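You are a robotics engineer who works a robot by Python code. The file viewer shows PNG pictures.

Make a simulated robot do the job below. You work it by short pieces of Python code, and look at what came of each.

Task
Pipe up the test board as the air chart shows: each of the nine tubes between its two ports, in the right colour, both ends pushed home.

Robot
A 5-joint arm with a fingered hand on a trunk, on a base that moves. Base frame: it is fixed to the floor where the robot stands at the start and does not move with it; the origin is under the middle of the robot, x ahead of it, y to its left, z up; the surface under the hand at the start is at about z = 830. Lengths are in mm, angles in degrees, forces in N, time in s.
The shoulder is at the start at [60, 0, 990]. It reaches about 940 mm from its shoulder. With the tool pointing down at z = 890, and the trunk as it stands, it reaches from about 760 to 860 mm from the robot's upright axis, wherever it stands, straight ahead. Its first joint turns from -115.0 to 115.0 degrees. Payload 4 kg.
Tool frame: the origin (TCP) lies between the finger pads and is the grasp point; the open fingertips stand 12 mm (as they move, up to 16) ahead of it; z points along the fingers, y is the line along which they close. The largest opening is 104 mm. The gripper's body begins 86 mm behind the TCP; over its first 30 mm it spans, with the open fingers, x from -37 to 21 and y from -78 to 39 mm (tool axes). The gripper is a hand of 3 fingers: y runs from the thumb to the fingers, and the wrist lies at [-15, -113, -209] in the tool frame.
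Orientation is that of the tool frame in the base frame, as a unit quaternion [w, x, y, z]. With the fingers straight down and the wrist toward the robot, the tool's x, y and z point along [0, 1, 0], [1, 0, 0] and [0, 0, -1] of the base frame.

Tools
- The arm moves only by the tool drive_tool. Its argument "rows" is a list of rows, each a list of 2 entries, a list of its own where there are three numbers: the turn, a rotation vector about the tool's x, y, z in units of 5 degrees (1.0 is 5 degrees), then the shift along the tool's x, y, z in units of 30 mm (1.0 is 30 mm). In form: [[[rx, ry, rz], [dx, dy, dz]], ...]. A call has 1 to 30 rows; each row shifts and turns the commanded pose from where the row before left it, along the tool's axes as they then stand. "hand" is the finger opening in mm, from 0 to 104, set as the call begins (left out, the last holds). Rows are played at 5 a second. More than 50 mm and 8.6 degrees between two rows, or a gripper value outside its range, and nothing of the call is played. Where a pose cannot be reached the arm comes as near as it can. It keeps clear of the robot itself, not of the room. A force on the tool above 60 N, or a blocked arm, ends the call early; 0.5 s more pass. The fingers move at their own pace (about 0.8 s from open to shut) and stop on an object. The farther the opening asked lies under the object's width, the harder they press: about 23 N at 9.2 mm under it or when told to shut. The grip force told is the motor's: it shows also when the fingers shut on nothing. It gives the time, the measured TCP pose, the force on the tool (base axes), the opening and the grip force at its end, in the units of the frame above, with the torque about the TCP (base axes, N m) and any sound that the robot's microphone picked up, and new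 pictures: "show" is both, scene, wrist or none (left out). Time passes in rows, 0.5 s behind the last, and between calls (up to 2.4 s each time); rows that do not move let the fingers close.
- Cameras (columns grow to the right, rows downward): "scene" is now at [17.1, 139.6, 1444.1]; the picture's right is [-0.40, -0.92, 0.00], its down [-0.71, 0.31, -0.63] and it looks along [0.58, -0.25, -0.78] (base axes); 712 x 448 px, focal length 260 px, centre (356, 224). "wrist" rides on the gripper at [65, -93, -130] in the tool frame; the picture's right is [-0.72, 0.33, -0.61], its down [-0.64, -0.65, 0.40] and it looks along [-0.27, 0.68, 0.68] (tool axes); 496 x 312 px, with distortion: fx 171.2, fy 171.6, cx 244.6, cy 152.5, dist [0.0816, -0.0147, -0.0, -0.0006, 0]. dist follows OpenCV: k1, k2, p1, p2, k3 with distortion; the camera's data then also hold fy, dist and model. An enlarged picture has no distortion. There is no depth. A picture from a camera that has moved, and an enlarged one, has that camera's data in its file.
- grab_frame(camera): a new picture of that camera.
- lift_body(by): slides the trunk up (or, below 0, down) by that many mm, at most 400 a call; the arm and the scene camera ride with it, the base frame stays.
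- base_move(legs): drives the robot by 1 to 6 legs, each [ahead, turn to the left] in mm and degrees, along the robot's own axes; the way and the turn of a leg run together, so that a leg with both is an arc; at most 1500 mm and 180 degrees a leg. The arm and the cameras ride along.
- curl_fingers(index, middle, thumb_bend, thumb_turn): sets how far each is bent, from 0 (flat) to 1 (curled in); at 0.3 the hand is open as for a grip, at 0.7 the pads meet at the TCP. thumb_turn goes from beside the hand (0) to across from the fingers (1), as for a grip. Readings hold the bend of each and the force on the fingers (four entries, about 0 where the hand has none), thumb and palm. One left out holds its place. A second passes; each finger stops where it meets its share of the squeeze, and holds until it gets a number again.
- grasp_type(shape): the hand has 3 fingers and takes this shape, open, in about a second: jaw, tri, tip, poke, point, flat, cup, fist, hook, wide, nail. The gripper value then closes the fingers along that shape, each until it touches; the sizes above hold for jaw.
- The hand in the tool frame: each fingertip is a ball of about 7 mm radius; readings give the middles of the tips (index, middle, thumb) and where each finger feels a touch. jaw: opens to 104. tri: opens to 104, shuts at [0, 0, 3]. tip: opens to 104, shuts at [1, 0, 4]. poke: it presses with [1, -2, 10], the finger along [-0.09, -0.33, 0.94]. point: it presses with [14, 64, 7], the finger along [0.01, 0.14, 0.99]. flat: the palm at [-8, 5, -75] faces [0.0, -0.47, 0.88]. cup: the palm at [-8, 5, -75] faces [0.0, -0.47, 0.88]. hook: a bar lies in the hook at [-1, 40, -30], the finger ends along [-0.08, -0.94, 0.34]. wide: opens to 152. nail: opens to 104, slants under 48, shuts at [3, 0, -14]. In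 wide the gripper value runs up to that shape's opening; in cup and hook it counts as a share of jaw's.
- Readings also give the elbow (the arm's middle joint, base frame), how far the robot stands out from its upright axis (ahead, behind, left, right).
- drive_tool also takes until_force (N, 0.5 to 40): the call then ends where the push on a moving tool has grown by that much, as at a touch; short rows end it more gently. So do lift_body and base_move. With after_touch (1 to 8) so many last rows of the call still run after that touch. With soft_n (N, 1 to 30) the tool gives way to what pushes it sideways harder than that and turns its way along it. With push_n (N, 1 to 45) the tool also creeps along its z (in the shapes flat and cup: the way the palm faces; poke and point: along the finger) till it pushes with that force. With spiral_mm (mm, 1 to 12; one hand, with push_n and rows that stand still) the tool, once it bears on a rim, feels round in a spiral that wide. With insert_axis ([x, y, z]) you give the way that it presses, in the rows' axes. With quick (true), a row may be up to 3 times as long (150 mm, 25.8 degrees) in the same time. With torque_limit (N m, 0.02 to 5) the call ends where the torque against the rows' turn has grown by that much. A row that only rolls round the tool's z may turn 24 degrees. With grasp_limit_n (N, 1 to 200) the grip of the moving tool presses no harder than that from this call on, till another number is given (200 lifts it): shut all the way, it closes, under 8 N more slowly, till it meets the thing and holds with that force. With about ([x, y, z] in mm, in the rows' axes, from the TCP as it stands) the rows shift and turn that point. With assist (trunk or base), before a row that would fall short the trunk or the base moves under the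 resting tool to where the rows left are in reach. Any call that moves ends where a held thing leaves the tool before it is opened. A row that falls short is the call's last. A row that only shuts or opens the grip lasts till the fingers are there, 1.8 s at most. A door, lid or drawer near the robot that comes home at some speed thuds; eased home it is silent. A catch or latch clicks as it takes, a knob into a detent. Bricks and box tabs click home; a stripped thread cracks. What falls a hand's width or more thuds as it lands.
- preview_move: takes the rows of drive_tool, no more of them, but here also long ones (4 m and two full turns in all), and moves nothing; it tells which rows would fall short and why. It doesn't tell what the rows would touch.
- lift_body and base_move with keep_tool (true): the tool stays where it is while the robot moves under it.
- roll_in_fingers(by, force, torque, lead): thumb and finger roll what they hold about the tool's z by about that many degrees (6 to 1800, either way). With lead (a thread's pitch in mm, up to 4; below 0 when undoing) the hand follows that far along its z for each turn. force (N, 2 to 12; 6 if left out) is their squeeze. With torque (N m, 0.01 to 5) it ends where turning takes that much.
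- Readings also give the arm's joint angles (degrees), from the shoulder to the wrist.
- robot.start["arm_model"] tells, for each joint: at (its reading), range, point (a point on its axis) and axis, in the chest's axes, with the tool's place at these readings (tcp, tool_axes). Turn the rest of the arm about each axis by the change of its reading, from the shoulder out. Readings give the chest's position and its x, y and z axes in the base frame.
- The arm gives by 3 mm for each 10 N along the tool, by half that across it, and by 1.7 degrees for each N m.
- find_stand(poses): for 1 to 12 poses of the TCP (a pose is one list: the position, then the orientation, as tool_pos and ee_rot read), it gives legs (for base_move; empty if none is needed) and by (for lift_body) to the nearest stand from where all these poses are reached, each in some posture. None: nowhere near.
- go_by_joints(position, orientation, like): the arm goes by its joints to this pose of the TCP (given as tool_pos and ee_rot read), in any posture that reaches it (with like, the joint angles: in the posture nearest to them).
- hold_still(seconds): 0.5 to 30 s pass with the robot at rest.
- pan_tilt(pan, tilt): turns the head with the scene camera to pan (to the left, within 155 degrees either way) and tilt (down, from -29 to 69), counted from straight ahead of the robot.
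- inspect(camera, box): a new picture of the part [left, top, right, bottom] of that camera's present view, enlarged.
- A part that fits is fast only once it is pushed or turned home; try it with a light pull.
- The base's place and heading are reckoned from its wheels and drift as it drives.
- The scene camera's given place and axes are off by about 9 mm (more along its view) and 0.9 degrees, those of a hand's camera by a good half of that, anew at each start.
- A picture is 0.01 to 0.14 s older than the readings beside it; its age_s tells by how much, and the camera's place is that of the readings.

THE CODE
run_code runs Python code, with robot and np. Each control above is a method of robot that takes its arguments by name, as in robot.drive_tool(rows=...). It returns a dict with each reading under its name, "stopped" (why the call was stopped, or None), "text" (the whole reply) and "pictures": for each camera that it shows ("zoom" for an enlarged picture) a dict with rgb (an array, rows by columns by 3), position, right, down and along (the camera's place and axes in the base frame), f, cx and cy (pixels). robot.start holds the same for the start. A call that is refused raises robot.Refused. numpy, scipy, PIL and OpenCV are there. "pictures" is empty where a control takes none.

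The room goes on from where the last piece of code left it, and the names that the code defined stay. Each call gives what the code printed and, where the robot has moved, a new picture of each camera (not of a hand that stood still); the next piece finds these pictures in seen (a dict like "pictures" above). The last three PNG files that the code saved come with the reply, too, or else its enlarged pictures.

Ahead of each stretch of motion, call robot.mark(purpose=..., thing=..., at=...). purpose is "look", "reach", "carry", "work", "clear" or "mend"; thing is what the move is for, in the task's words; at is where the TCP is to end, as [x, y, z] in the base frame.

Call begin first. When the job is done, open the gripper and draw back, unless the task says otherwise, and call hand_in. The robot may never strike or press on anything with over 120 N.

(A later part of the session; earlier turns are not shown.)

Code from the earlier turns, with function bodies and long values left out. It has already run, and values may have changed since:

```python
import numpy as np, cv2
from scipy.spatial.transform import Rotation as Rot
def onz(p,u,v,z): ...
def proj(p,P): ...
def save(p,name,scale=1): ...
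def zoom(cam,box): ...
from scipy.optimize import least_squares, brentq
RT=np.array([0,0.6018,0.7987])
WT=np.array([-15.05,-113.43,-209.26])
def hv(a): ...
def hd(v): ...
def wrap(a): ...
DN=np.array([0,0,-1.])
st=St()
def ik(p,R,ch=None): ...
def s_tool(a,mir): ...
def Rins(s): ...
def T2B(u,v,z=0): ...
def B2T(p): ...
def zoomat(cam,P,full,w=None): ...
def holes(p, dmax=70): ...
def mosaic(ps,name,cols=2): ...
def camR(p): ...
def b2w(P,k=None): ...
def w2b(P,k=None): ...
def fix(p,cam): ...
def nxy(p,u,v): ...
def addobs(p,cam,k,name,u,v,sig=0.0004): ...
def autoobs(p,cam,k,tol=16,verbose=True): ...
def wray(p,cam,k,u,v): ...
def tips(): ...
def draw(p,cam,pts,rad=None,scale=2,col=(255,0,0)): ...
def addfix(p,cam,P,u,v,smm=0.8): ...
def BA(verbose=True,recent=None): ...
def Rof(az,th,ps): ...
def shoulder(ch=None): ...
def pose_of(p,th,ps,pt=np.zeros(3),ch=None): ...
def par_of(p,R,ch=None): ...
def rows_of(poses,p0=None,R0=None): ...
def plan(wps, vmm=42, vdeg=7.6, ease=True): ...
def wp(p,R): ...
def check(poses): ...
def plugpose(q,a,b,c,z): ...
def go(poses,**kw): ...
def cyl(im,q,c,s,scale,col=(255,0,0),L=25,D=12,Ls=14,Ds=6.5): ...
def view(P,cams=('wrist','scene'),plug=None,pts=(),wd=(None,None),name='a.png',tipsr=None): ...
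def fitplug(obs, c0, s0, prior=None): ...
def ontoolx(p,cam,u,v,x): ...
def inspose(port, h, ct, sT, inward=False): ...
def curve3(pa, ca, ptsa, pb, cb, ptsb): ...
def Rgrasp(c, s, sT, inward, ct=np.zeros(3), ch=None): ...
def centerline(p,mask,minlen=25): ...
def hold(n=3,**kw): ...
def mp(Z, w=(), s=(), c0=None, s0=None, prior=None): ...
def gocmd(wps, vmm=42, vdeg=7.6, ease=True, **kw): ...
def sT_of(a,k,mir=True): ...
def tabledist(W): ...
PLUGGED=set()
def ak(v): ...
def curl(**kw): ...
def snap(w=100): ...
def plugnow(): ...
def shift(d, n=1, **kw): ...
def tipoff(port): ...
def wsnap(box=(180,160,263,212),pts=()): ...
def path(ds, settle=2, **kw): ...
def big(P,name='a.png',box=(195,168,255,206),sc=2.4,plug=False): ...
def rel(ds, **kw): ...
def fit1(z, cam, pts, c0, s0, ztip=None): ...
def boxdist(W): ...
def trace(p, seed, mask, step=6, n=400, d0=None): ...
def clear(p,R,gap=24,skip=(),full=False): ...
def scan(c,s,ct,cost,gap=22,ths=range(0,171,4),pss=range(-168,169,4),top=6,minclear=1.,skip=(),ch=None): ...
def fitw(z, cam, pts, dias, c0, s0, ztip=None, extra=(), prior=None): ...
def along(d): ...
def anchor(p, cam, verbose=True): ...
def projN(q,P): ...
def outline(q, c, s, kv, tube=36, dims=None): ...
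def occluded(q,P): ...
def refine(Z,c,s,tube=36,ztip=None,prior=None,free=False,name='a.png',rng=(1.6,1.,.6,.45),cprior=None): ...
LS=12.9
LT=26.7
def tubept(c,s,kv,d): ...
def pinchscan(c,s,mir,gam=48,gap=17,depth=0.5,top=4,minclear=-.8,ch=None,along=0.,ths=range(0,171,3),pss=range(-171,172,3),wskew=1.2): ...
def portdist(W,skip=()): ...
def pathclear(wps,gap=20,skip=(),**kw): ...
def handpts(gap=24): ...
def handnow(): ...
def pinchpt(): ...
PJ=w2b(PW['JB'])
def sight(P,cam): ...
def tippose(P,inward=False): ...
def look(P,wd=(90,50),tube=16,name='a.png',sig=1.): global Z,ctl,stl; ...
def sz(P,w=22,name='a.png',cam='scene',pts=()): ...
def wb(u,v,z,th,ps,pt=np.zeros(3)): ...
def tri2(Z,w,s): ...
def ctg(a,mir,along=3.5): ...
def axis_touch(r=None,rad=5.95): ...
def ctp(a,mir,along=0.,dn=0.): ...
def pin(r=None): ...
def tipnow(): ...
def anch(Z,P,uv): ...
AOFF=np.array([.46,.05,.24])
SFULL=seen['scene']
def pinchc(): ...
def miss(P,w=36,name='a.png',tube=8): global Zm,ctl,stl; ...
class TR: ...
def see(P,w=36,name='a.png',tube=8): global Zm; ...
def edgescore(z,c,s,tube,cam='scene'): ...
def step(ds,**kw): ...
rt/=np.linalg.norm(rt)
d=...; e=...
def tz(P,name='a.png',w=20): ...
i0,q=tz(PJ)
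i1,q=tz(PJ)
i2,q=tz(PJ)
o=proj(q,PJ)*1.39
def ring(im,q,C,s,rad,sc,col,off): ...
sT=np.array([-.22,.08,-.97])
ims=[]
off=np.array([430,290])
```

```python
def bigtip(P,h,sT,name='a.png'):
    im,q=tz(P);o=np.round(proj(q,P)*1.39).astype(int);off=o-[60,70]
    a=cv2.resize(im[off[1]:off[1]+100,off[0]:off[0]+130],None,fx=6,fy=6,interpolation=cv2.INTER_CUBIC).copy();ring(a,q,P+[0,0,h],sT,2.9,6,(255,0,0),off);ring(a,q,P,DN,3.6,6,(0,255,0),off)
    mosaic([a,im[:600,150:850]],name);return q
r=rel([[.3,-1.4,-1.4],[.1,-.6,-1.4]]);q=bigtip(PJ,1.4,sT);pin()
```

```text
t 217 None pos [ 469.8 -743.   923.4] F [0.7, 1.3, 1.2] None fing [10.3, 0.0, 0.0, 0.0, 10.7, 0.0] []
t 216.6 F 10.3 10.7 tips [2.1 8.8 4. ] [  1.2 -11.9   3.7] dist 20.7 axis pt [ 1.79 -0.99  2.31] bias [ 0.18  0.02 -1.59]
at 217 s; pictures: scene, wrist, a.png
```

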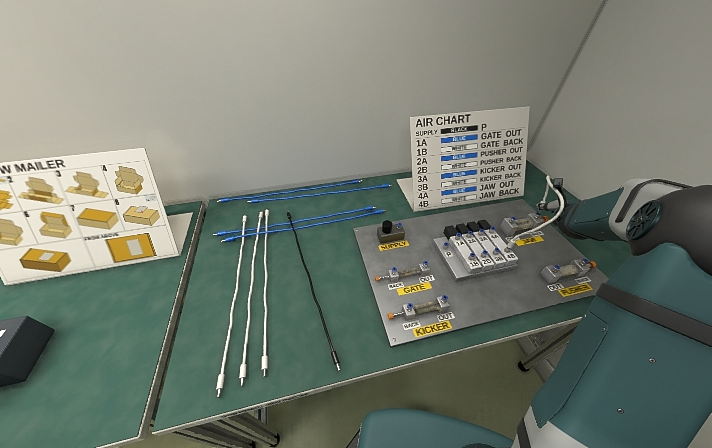

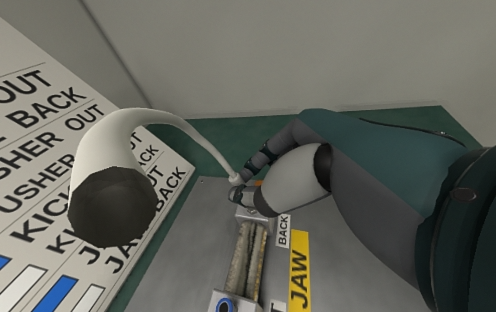

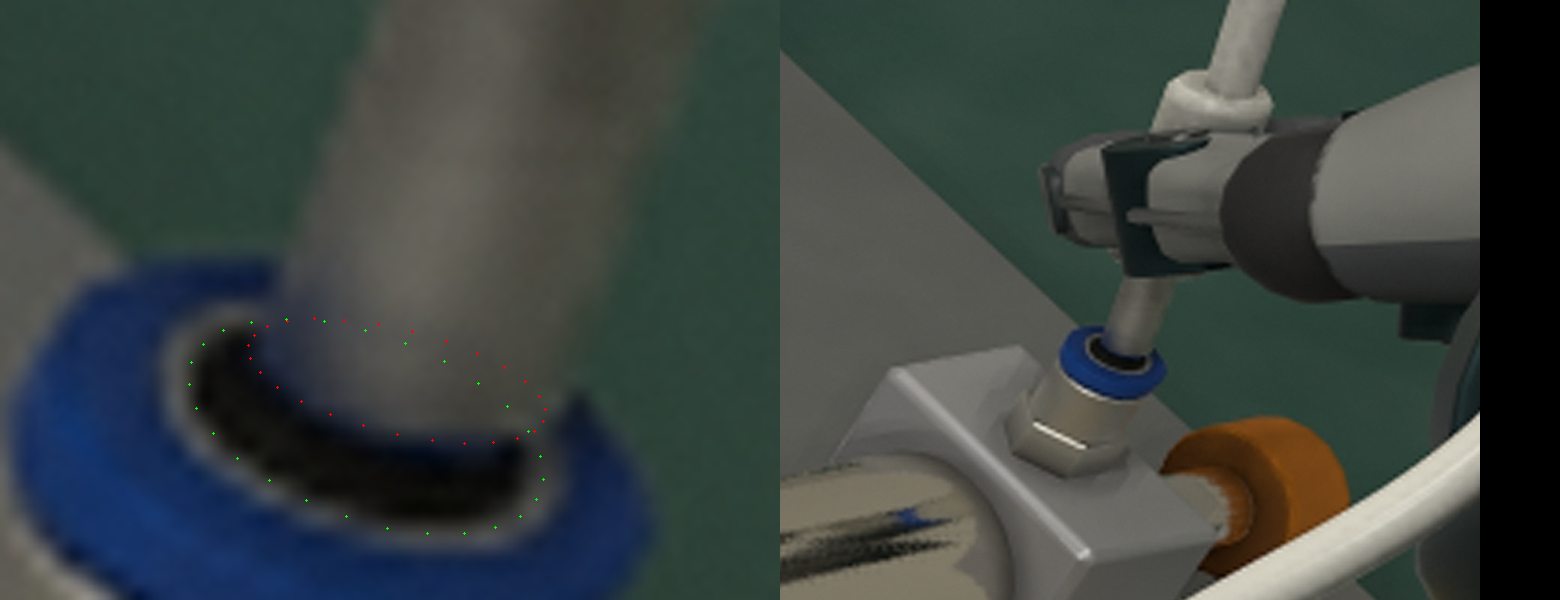

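```python
r=rel([[0,0,-1.5],[-.1,0,-1.2],[-.3,.1,-1.]]);q=bigtip(PJ,-2.3,sT);pin()
```

```text
t 217 None pos [ 469.  -741.4  920.7] F [1.2, 0.3, 2.9] None fing [10.2, 0.2, 0.0, 0.1, 11.1, 0.1] []
t 217.4 F 10.2 11.1 tips [2.1 8.8 4. ] [  2.2 -12.3   3.1] dist 21.1 axis pt [ 0.92 -0.34  1.21] bias [-1.36  0.71 -2.77]
at 217 s; pictures: scene, wrist, a.png
```

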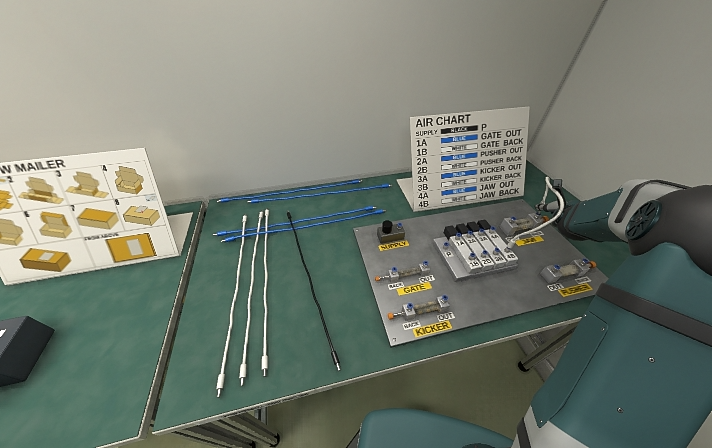

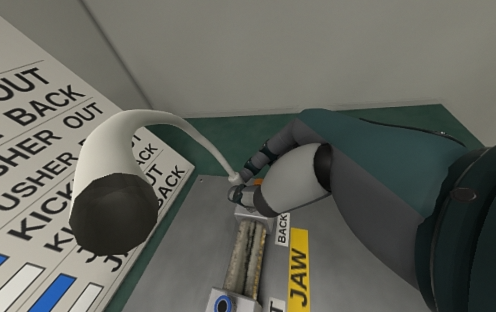

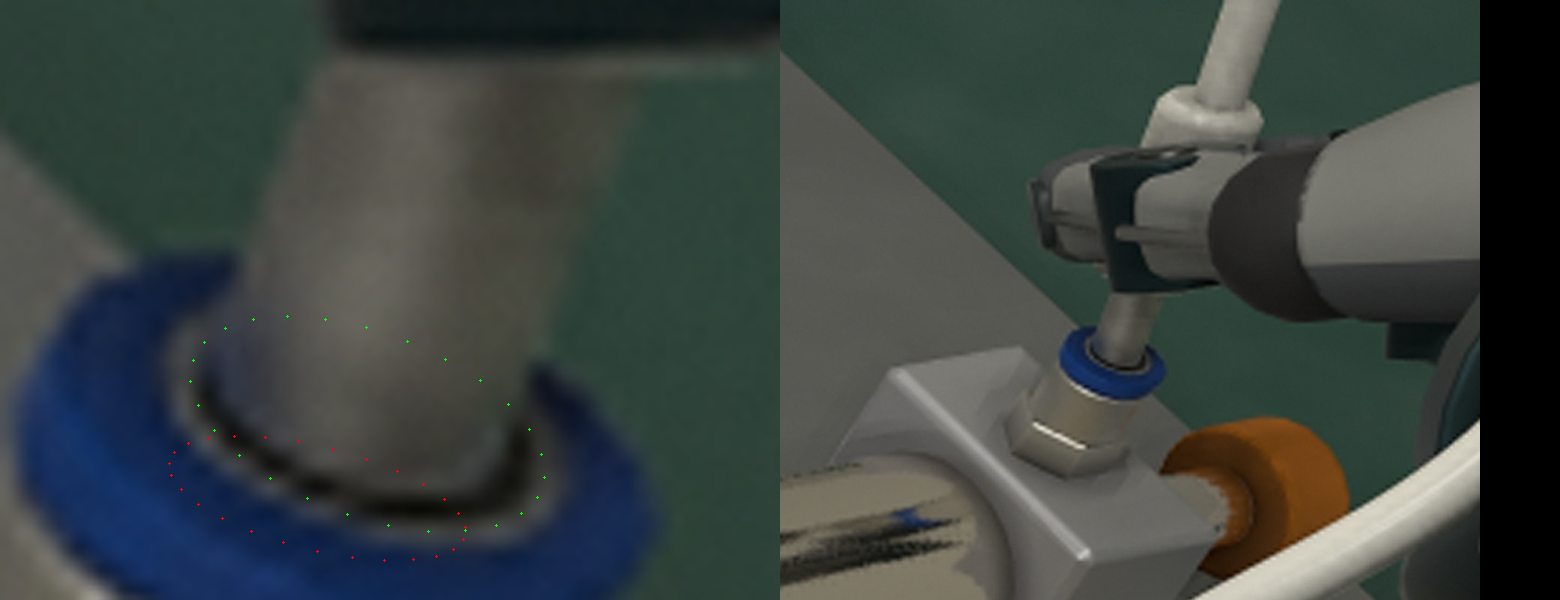

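```python
h=np.cross(st.R[:,1],[0,0,1]);h/=np.linalg.norm(h);h*=np.sign(h@st.R[:,2]);print(h,pinchc()-PJ)
r=rel([-h*1.8+[0,0,-.6]]*3+[[0,0,-1.]]);q=bigtip(PJ,-4,sT);pin();print(pinchc()-PJ)
```

```text
[ 0.98 -0.19 -0.  ] [ 6.06  0.36 21.83]
t 218 None pos [ 465.8 -741.1  919.7] F [0.8, -0.7, 4.0] None fing [10.8, 0.0, 0.0, 0.0, 10.3, 0.0] []
t 218.5 F 10.8 10.3 tips [2.1 8.8 4. ] [  2.2 -12.3   3.1] dist 21.1 axis pt [2.23 0.52 1.8 ] bias [-0.04  0.24 -2.  ]
[ 2.86  0.64 20.83]
at 219 s; pictures: scene, wrist, a.png
```

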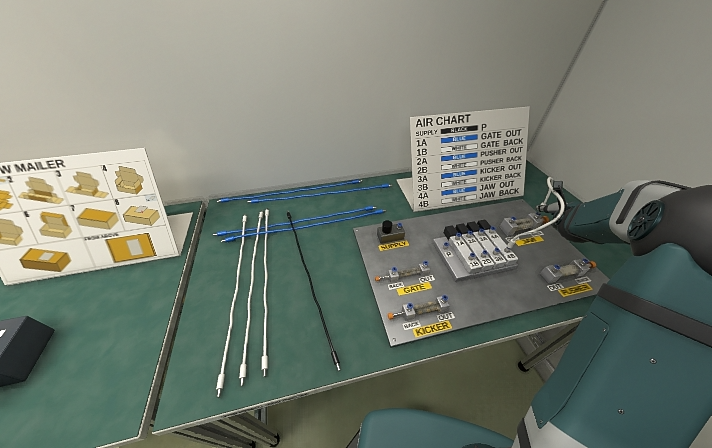

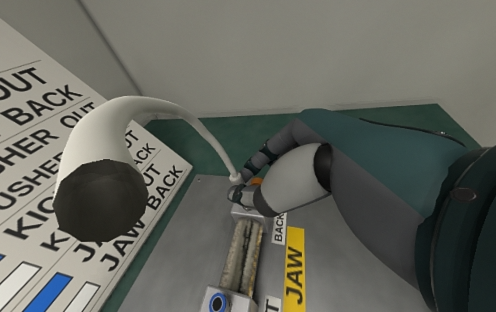

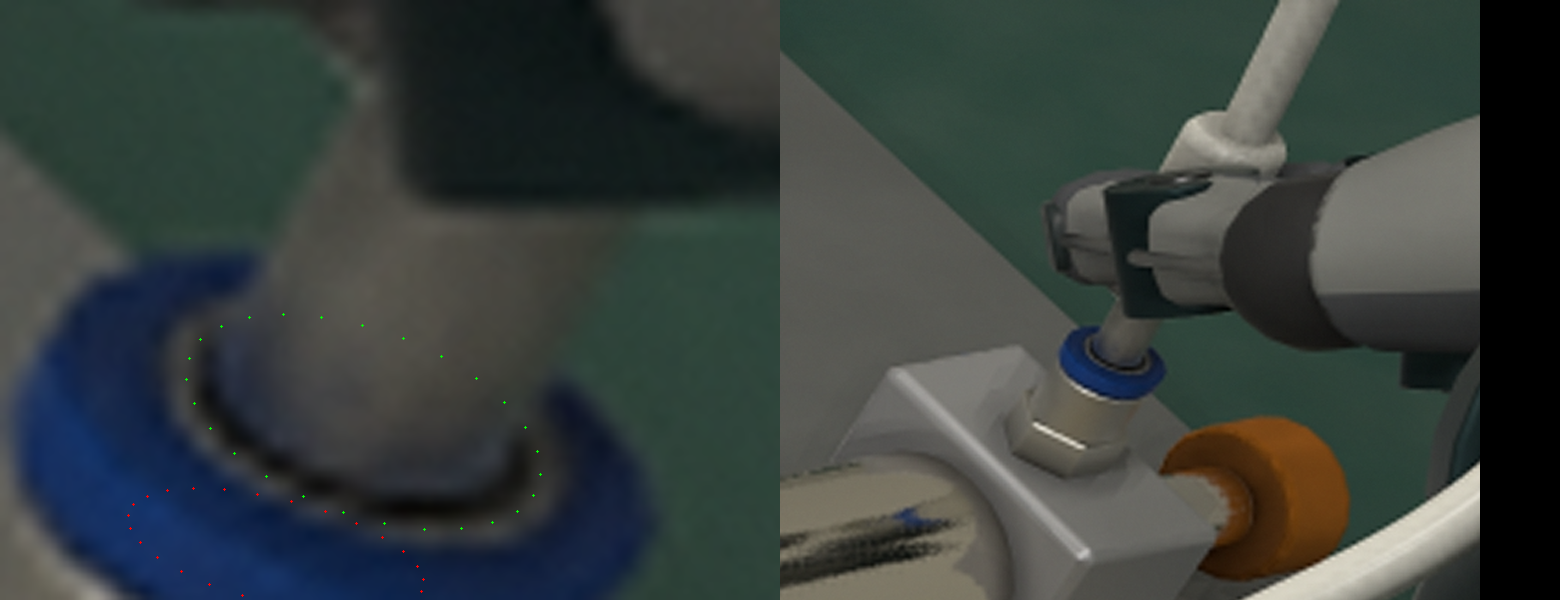

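```python
r=rel([-h*.8+[0,0,-.5]]*2+[[0,0,-2.]]*5,grasp_limit_n=22);pin();print(pinchc()-PJ)
q=bigtip(PJ,-4,sT)
```

```text
t 220 None pos [ 463.  -740.3  913.3] F [1.3, -1.5, 13.5] None fing [21.4, 0.0, 0.0, 0.0, 21.3, 0.0] []
t 220.3 F 21.4 21.3 tips [1.3 8.4 2.8] [  3.3 -11.    2.9] dist 19.5 axis pt [ 1.4  -0.51  4.05] bias [-1.09  0.17  1.39]
[-0.48  1.06 14.99]
at 220 s; pictures: scene, wrist, a.png
```

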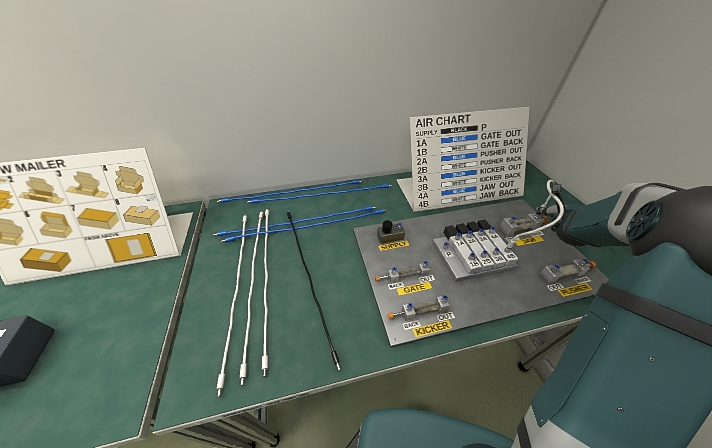

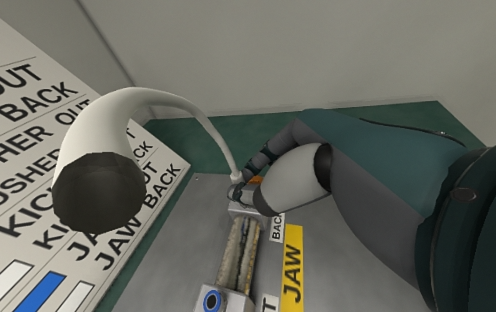

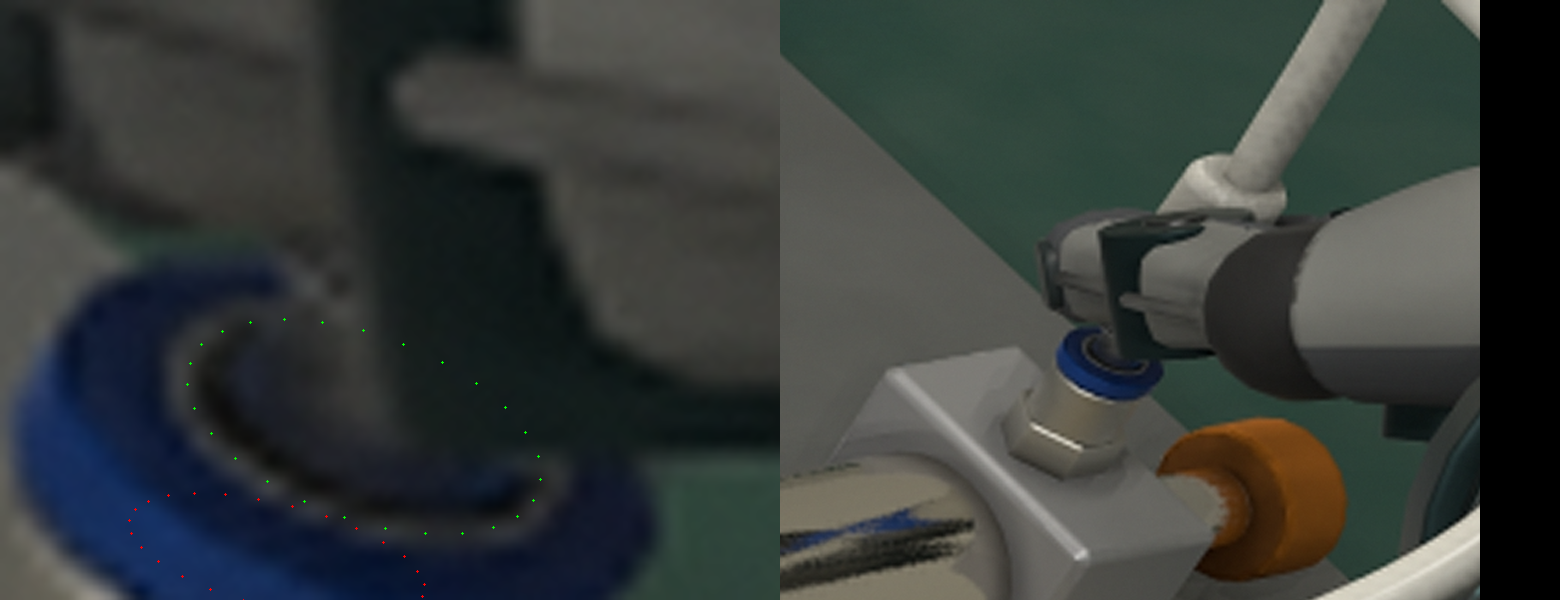

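```python
r=rel([h*.2+[0,0,-2.]]*4);pin();print(pinchc()-PJ)
if 'snap' not in r['text']:
    r=rel([[0,0,-2.]]*3);pin();print(pinchc()-PJ)
q=bigtip(PJ,-4,sT)
```

```text
t 222 None pos [ 463.  -740.7  907.5] F [-3.0, 2.1, 15.6] None fing [21.6, 0.0, 0.0, 0.0, 23.5, 0.0] ['heard: snap']
t 221.5 F 21.6 23.5 tips [3.1 7.6 3.2] [  4.1 -11.6   2.5] dist 19.2 axis pt [ 3.15 -0.97  3.7 ] bias [-0.61 -0.04  0.9 ]
[ 0.42  1.17 10.25]
at 222 s; pictures: scene, wrist, a.png
```

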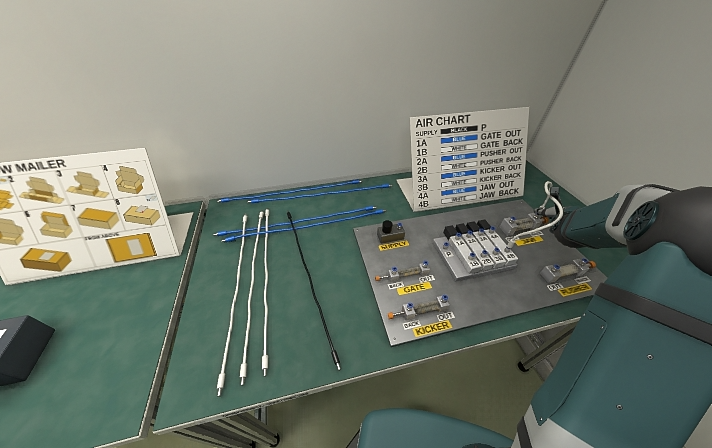

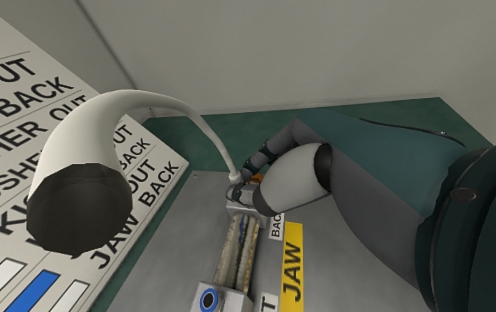

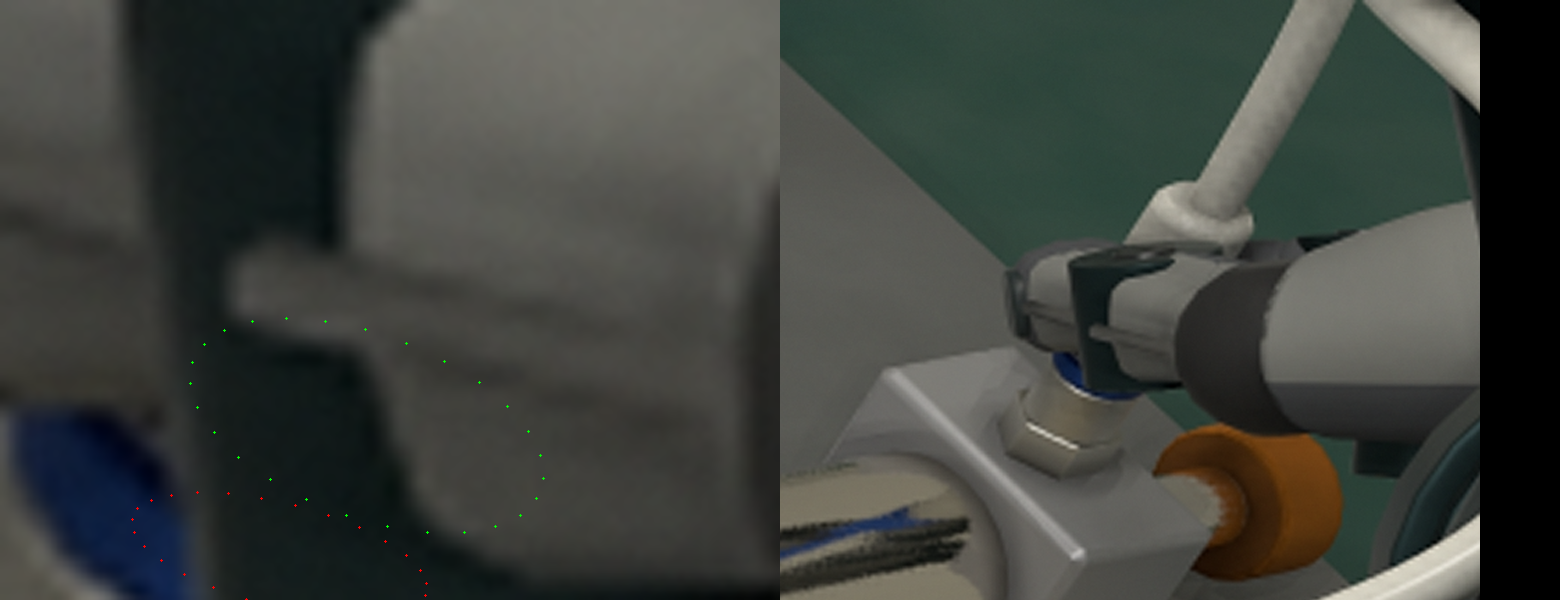

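```python
r=rel([[0,0,3.5]]*3+[[0,0,0]]*2)
if r['mean force'][2]>-4: r=rel([[0,0,2.]]+[[0,0,0]]*2)
q=bigtip(PJ,-4,sT,'b.png')
robot.mark(purpose='clear',thing='white tube 4B - JAW BACK',at=(st.p-st.R[:,2]*70+[0,0,30]).tolist())
r=rel([[0,0,-2.],[0,0,0]],hand=30)
th,ps=par_of(st.p,st.R)
W=[np.r_[st.p-st.R[:,2]*35+[0,0,12],th,ps],np.r_[st.p-st.R[:,2]*100+[-10,0,50],th+8,ps-10]]
P=pathclear(W,gap=30,skip=('JB',));r=gocmd(W)
PLUGGED.add('JB')
z=zoom('scene',[430,160,620,290]);save(z,'a.png',2)
```

```text
t 223 None pos [ 463.6 -739.8  909.4] F [-3.0, 2.2, 0.9] [-2.23, 1.9, 1.56] fing [19.7, 0.0, 0.0, 0.0, 21.3, 0.0] []
t 223 None pos [ 463.7 -739.9  909.7] F [-1.7, 2.7, -1.2] [-2.37, 1.65, -1.15] fing [19.2, 0.0, 0.1, 0.0, 21.1, 0.1] []
t 224 None pos [ 463.4 -739.3  907.7] F [-0.4, 0.0, 0.2] None fing [0.0, 0.0, 0.0, 0.0, 0.0, 0.1] []
n 5 all ok True qmin [ 21.  15.   0. 103.   0. -13.  57.] qmax [ 26.  30.   0. 106.   0.  11.  67.]
[25.7, 62.9, 102.2, 125.1, 129.5]
t 226 stop None pos [ 374.2 -729.1 1019.1] err [-1.35 -2.05 -0.16] rot err 0.5 F [0.3, -0.1, -0.8] gap 29.2 grip 0.1
at 226 s; pictures: scene, wrist, b.png, a.png
```

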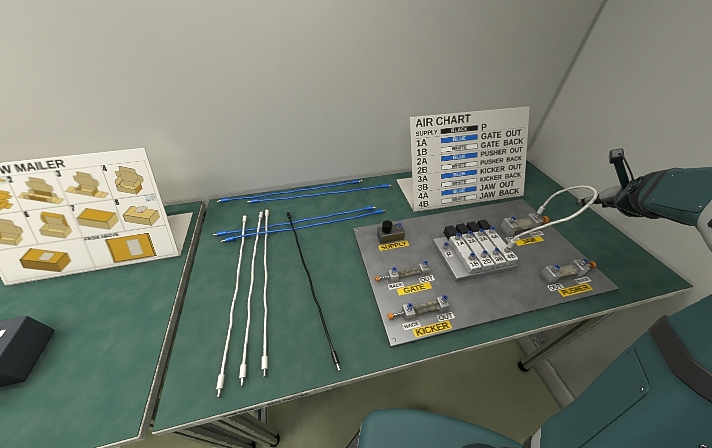

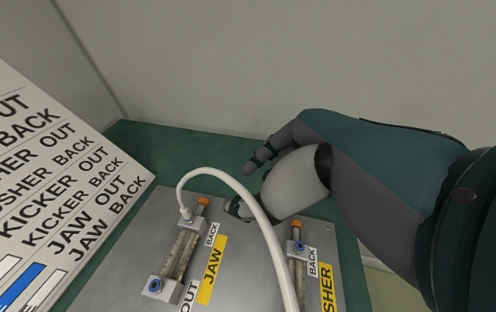

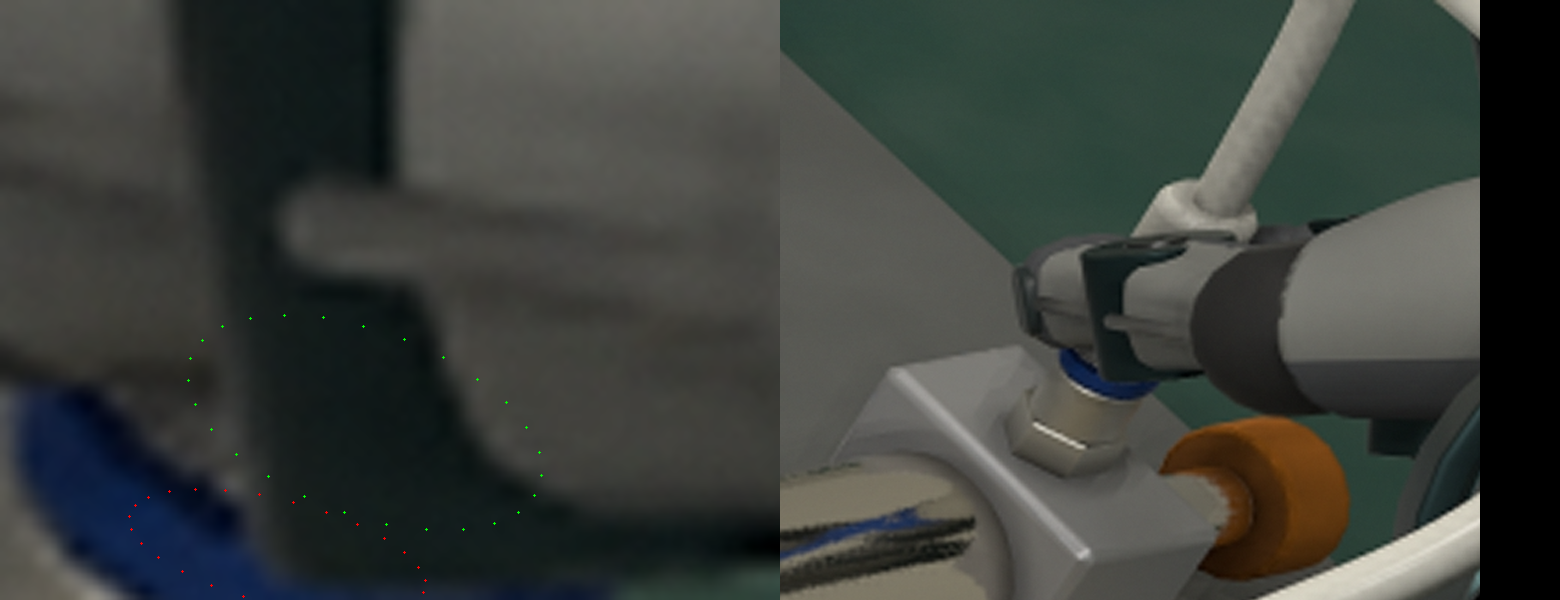

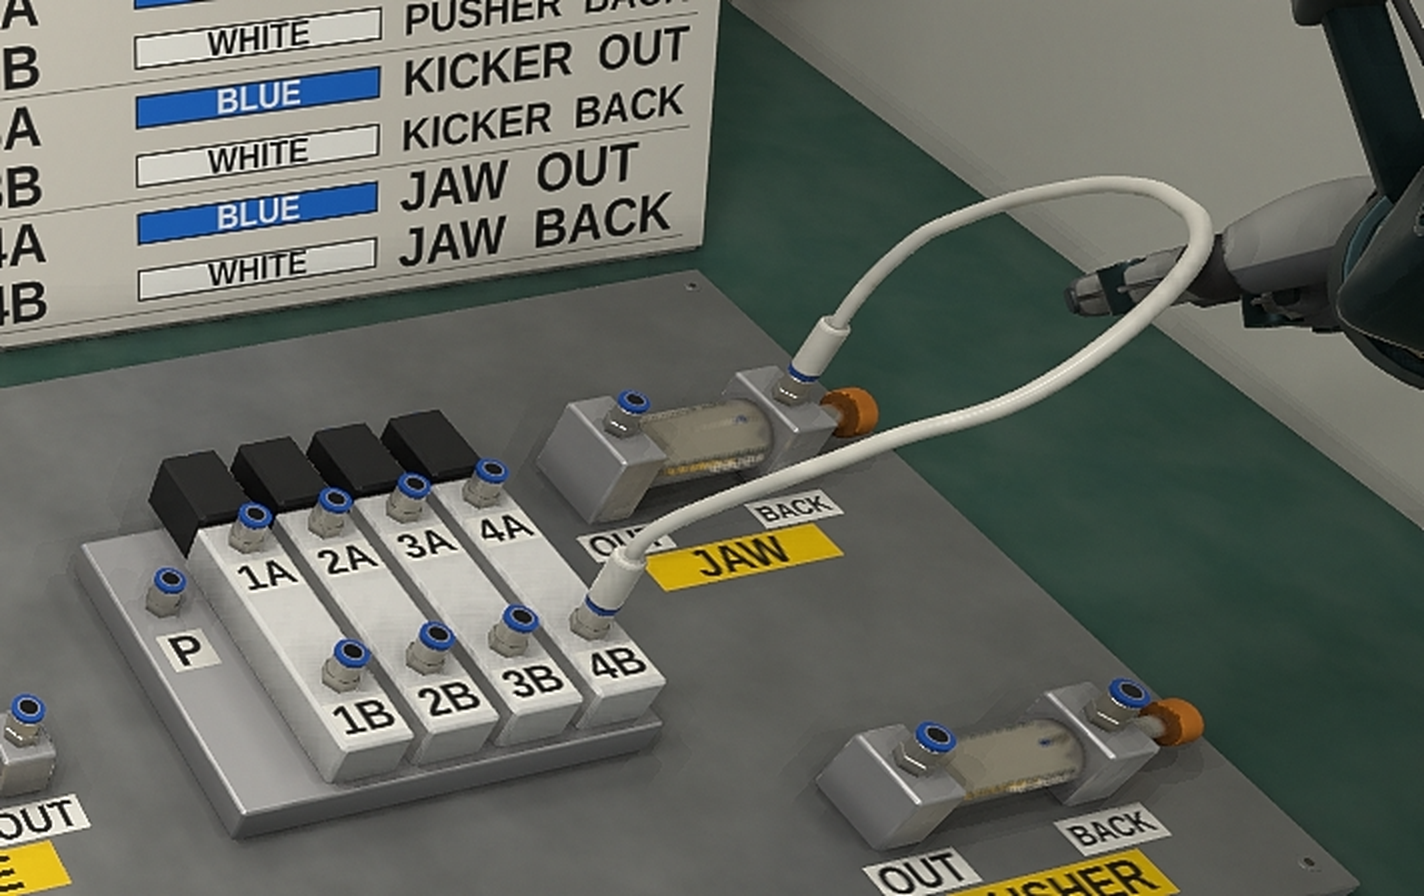

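```python
fs=robot.grab_frame(camera='scene')['pictures']['scene'];fw=robot.grab_frame(camera='wrist')['pictures']['wrist']
zs=zoom('scene',[480,150,640,260]);zw=zoom('wrist',[130,140,400,312])
mosaic([cv2.resize(zw['rgb'],None,fx=2,fy=2),cv2.resize(zs['rgb'],None,fx=1.39,fy=1.39)],'a.png')
zb=zoom('scene',[190,160,420,260]);save(zb,'b.png',2)
zb2=zoom('scene',[340,170,410,225]);save(zb2,'c.png',1.39)
```

```text
at 226 s; pictures: a.png, b.png, c.png
```

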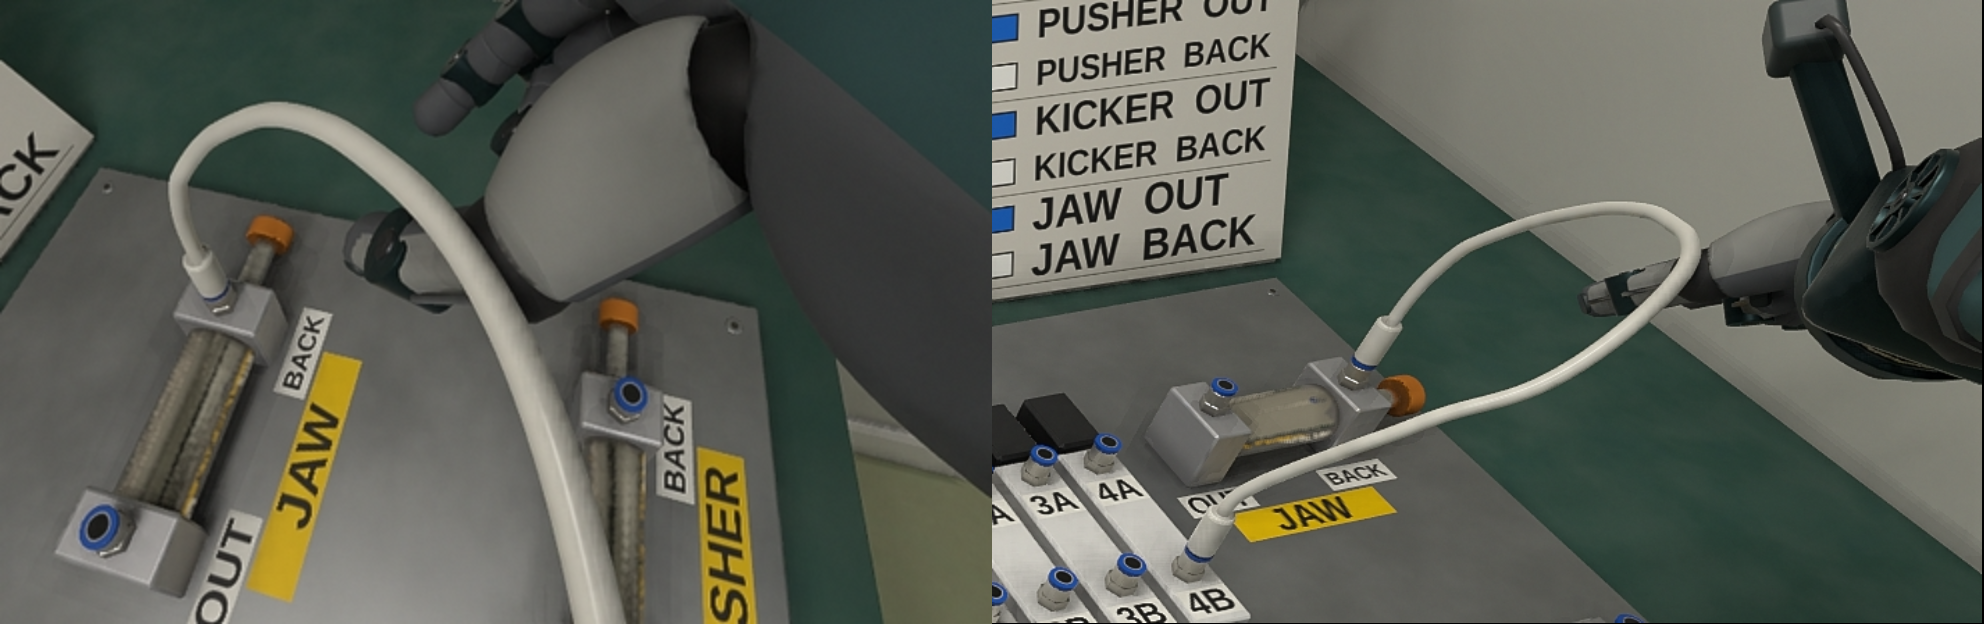

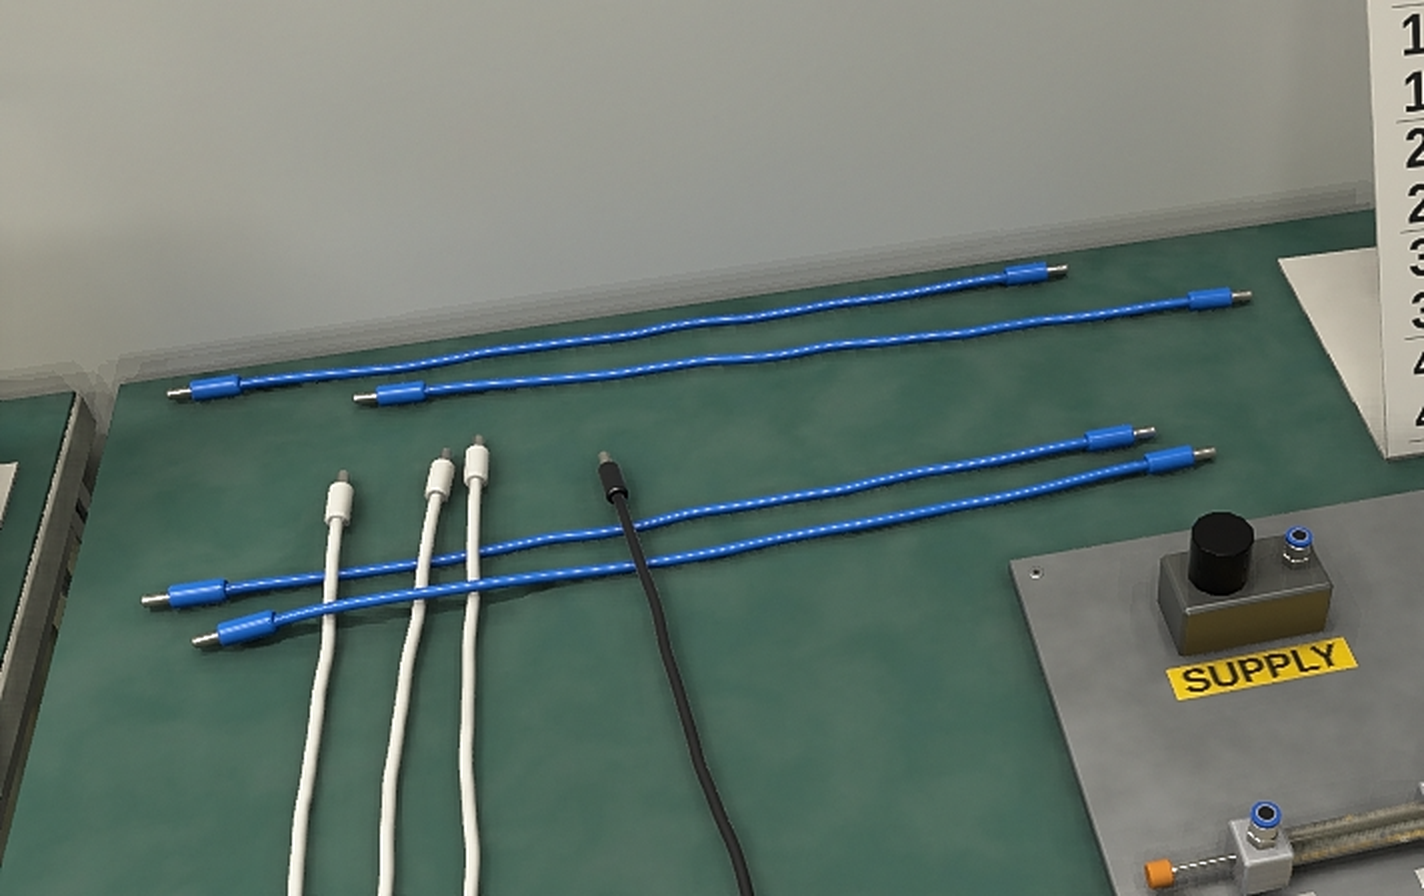

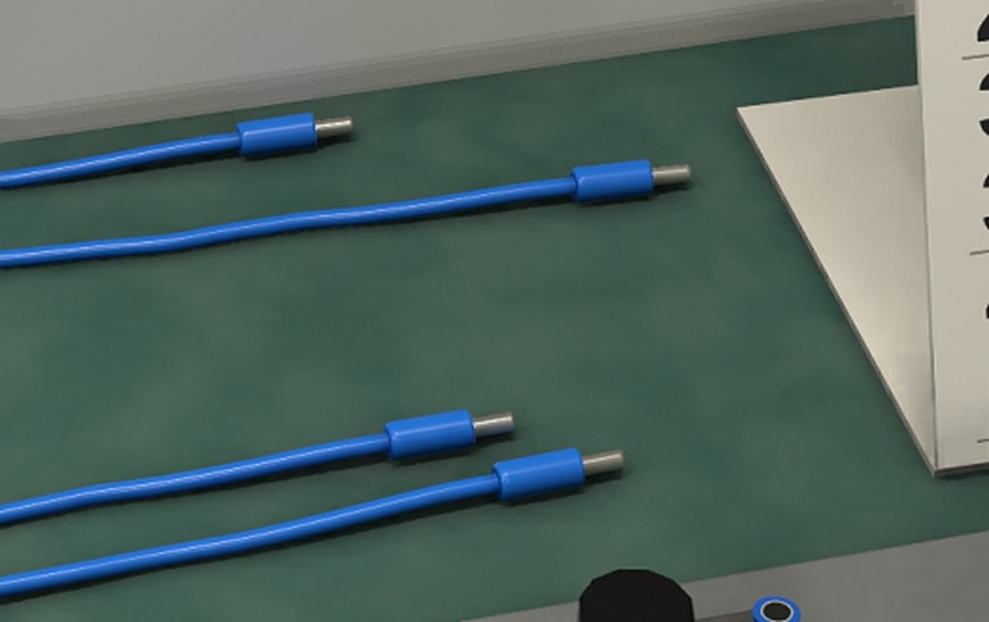

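```python
pw=[(200,260),(180,200),(195,150),(240,118),(300,117),(370,160),(440,225),(500,320),(550,440),(590,600)]
ps_=[(1392,322),(1425,280),(1470,245),(1530,222),(1600,209),(1650,211),(1680,228),(1692,248),(1680,280),(1645,315),(1590,360),(1530,393),(1460,412),(1380,437),(1300,462),(1230,505)]
C=curve3(zw,'wrist',[(u/2,v/2) for u,v in pw],zs,'scene',[((u-992)/1.39,v/1.39) for u,v in ps_])
for x in C: print(x[3].round(1),b2w(x[:3]),st.R.T@(x[:3]-st.p))
def flat(z,cam,sc,rear,tip,z0=838.):
    q=fix(z,cam);A=onz(q,rear[0]/sc,rear[1]/sc,z0);B=onz(q,tip[0]/sc,tip[1]/sc,z0);s=(B-A)/np.linalg.norm(B-A);c=(A+B)/2-s*(LT-LS)/2
    print('len %.1f'%np.linalg.norm(B-A),'board',b2w(c),'hd base %.0f'%hd(s),'rel radial %.0f'%wrap(hd(s)-hd(c-shoulder())),'dist %.0f'%np.linalg.norm((c-shoulder())[:2]));return c,s
za=anchor(zb2,'scene')
c,s=flat(za,'scene',1.39,(496,483),(622,460));c3_,s3_=flat(za,'scene',1.39,(388,440),(512,422))
```

```text
0.2 [ 489.92 -663.6  1044.14] [ 36.22 -49.41   0.9 ]
0.0 [ 548.54 -715.45  960.  ] [ 30.44  -0.12 104.53]
0.0 [ 530.   -713.9   999.47] [42.18 -1.47 62.53]
0.0 [ 505.76 -709.5  1028.34] [42.41 -4.67 24.71]
0.1 [ 610.61 -906.96  750.17] [-40.76 192.9  310.04]
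0.1 [ 493.83 -765.83  931.13] [-24.37  56.54  92.24]
0.0 [ 446.07 -690.66 1028.2 ] [ -4.35 -17.54 -14.84]
0.1 [ 428.97 -658.77 1061.01] [  1.04 -48.92 -51.87]
0.0 [ 420.4 -640.2 1073.9] [  1.15 -67.08 -67.84]
0.1 [ 413.69 -626.15 1069.33] [ -8.28 -80.21 -69.24]
len 39.7 board [ 731.64 -265.19  838.  ] hd base -95 rel radial -85 dist 684
len 38.9 board [ 757.1  -238.47  838.  ] hd base -97 rel radial -90 dist 709
at 226 s; pictures: none, as the robot has not moved
```

```python
def handpts(gap=24):
    g=gap/2+7;P=[]
    for ch in (np.array([[.5,g,4],[1.5,g*.85+14,-7],[3,g*.55+33,-31],[6.6,34,-80]]),np.array([[-9,-4,-52],[-9,6,-38],[-10,32,-30],[-12,34,-80]])):
        for i in range(3):
            for t in np.linspace(0,1,4 if i<2 else 7)[:-1]: P.append(np.r_[ch[i]+(ch[i+1]-ch[i])*t,6.7 if i==0 and t<.5 else (7.5 if i<2 and t<.5 else 8.5)])
    P.append([.5,g+1,7.5,4.])
    ch=np.array([[0,-g-.5,3],[0,-g-8,-18],[0,-g*.5-30,-51],[0,-32,-80],[-3,-25,-105]]);rd=[7,9,11,20,22]
    P.append([0,-g-4,5,4.])
    for i in range(4):
        for t in np.linspace(0,1,5)[:-1]: P.append(np.r_[ch[i]+(ch[i+1]-ch[i])*t,rd[i]+(rd[i+1]-rd[i])*t])
    for t in np.linspace(0,1,7): P.append(np.r_[np.array([-3,26,-82])*(1-t)+np.array([-12,-50,-128])*t,17+13*t])
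    P+=[[-15,-66,-146,42],[-15,-90,-178,48],[-15,-113,-209,52],[68,-100,-137,20],[35,-88,-143,10]]
    return np.array(P,float)
PC=np.array([.6,-.7,3.5]);UP_=np.array([.05,1,.07]);UP_/=np.linalg.norm(UP_)
def flatpose(c,s,mir,dz=1.5,along=0.,inward=False,skew=0.,tau=None):
    # pinch line level and square to the plug (but for skew); with tau given, the plug is turned instead
    def R_(tau_,sk):
        s_=hv(hd(s)+sk);t=np.radians(tau_);z=np.sin(t)*s_+np.cos(t)*DN;y=np.cross(DN,s_)*(1 if mir else -1);y*=1
        x=np.cross(y,z)
        if (x@s_>0)!=mir: y=-y;x=-x
        return np.c_[x,y,z]@Rot.align_vectors([[0,1.,0]],[UP_])[0].as_matrix()
    P=np.array(c,float)+along*s+[0,0,dz]
    def f(tau_,sk):
        R=R_(tau_,sk);w=P-R@PC+R@WT-shoulder();r=R@RT;return wrap(hd(r)-hd(w)-(180 if inward else 0))
    if tau is None: tau=brentq(lambda t:f(t,skew),-55,75)
    else: skew=brentq(lambda k:f(tau,k),-85,85)
    R=R_(tau,skew);p=P-R@PC;return p,R,tau,skew
pG,RG,tau,sk=flatpose(c,s,False);wG=wp(pG,RG);print(tau,wG,ak(RG.T@s),clear(pG,RG,18),ik(pG,RG))
p2,R2,t2,k2=flatpose(c,s,False,tau=38);print(k2,wp(p2,R2),clear(p2,R2,10),ik(p2,R2))
th,ps=par_of(st.p,st.R)
W=[np.r_[st.p-st.R[:,2]*55+[-8,-8,0],th,ps],wb(400,-690,1130,45,45),wb(520,-470,1130,50,25),wb(690,-290,980,53,10),np.r_[pG+[0,0,32],wG[3:]]]
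P=pathclear(W,gap=20)
```

```text
2.9365659382932945 [ 693.67 -316.75  843.07   48.78   -4.31] (np.float64(-86.96763900656228), np.float64(2.6467273318518694)) (-0.1, [0.0, -16.0, 3.0]) (array([-22.41,  40.6 ,   0.  ,  85.74,   0.  ,  12.44,  -4.31]), np.float64(-0.001808453253818919), True)
33.24568494800415 [ 692.84 -314.59  842.68   35.13  -48.61] (0.3, [0.0, -12.0, 3.0]) (array([-25.  ,  37.88,   0.  ,  98.15,   0.  , -10.9 , -48.62]), np.float64(-0.0014957905196504183), True)
n 22 all ok True qmin [-22.  -0.   0.  84.   0.  12.  -4.] qmax [ 30.  38.   0. 104.   0.  44.  57.]
[137.9, 163.1, 198.9, 226.1, 224.2, 207.8, 196.7, 192.8, 193.7, 183.4, 157.7, 129.1, 99.0, 68.2, 48.8, 49.7, 56.4, 75.0, 69.5, 63.3, 45.4, 31.8]
at 226 s; pictures: none, as the robot has not moved
```

```python
robot.mark(purpose='reach',thing='blue tube (4A - JAW OUT), first plug',at=pG.tolist())
r=gocmd(W,hand=20,vmm=48)
Z=view(c,wd=(90,60),name='a.png',plug=(c,s))
```

```text
t 230 stop None pos [ 692.  -319.5  877. ] err [-1.67 -2.75  1.93] rot err 0.4 F [-0.6, 0.2, 0.0] gap 19.4 grip 0.0
at 230 s; pictures: scene, wrist, a.png
```

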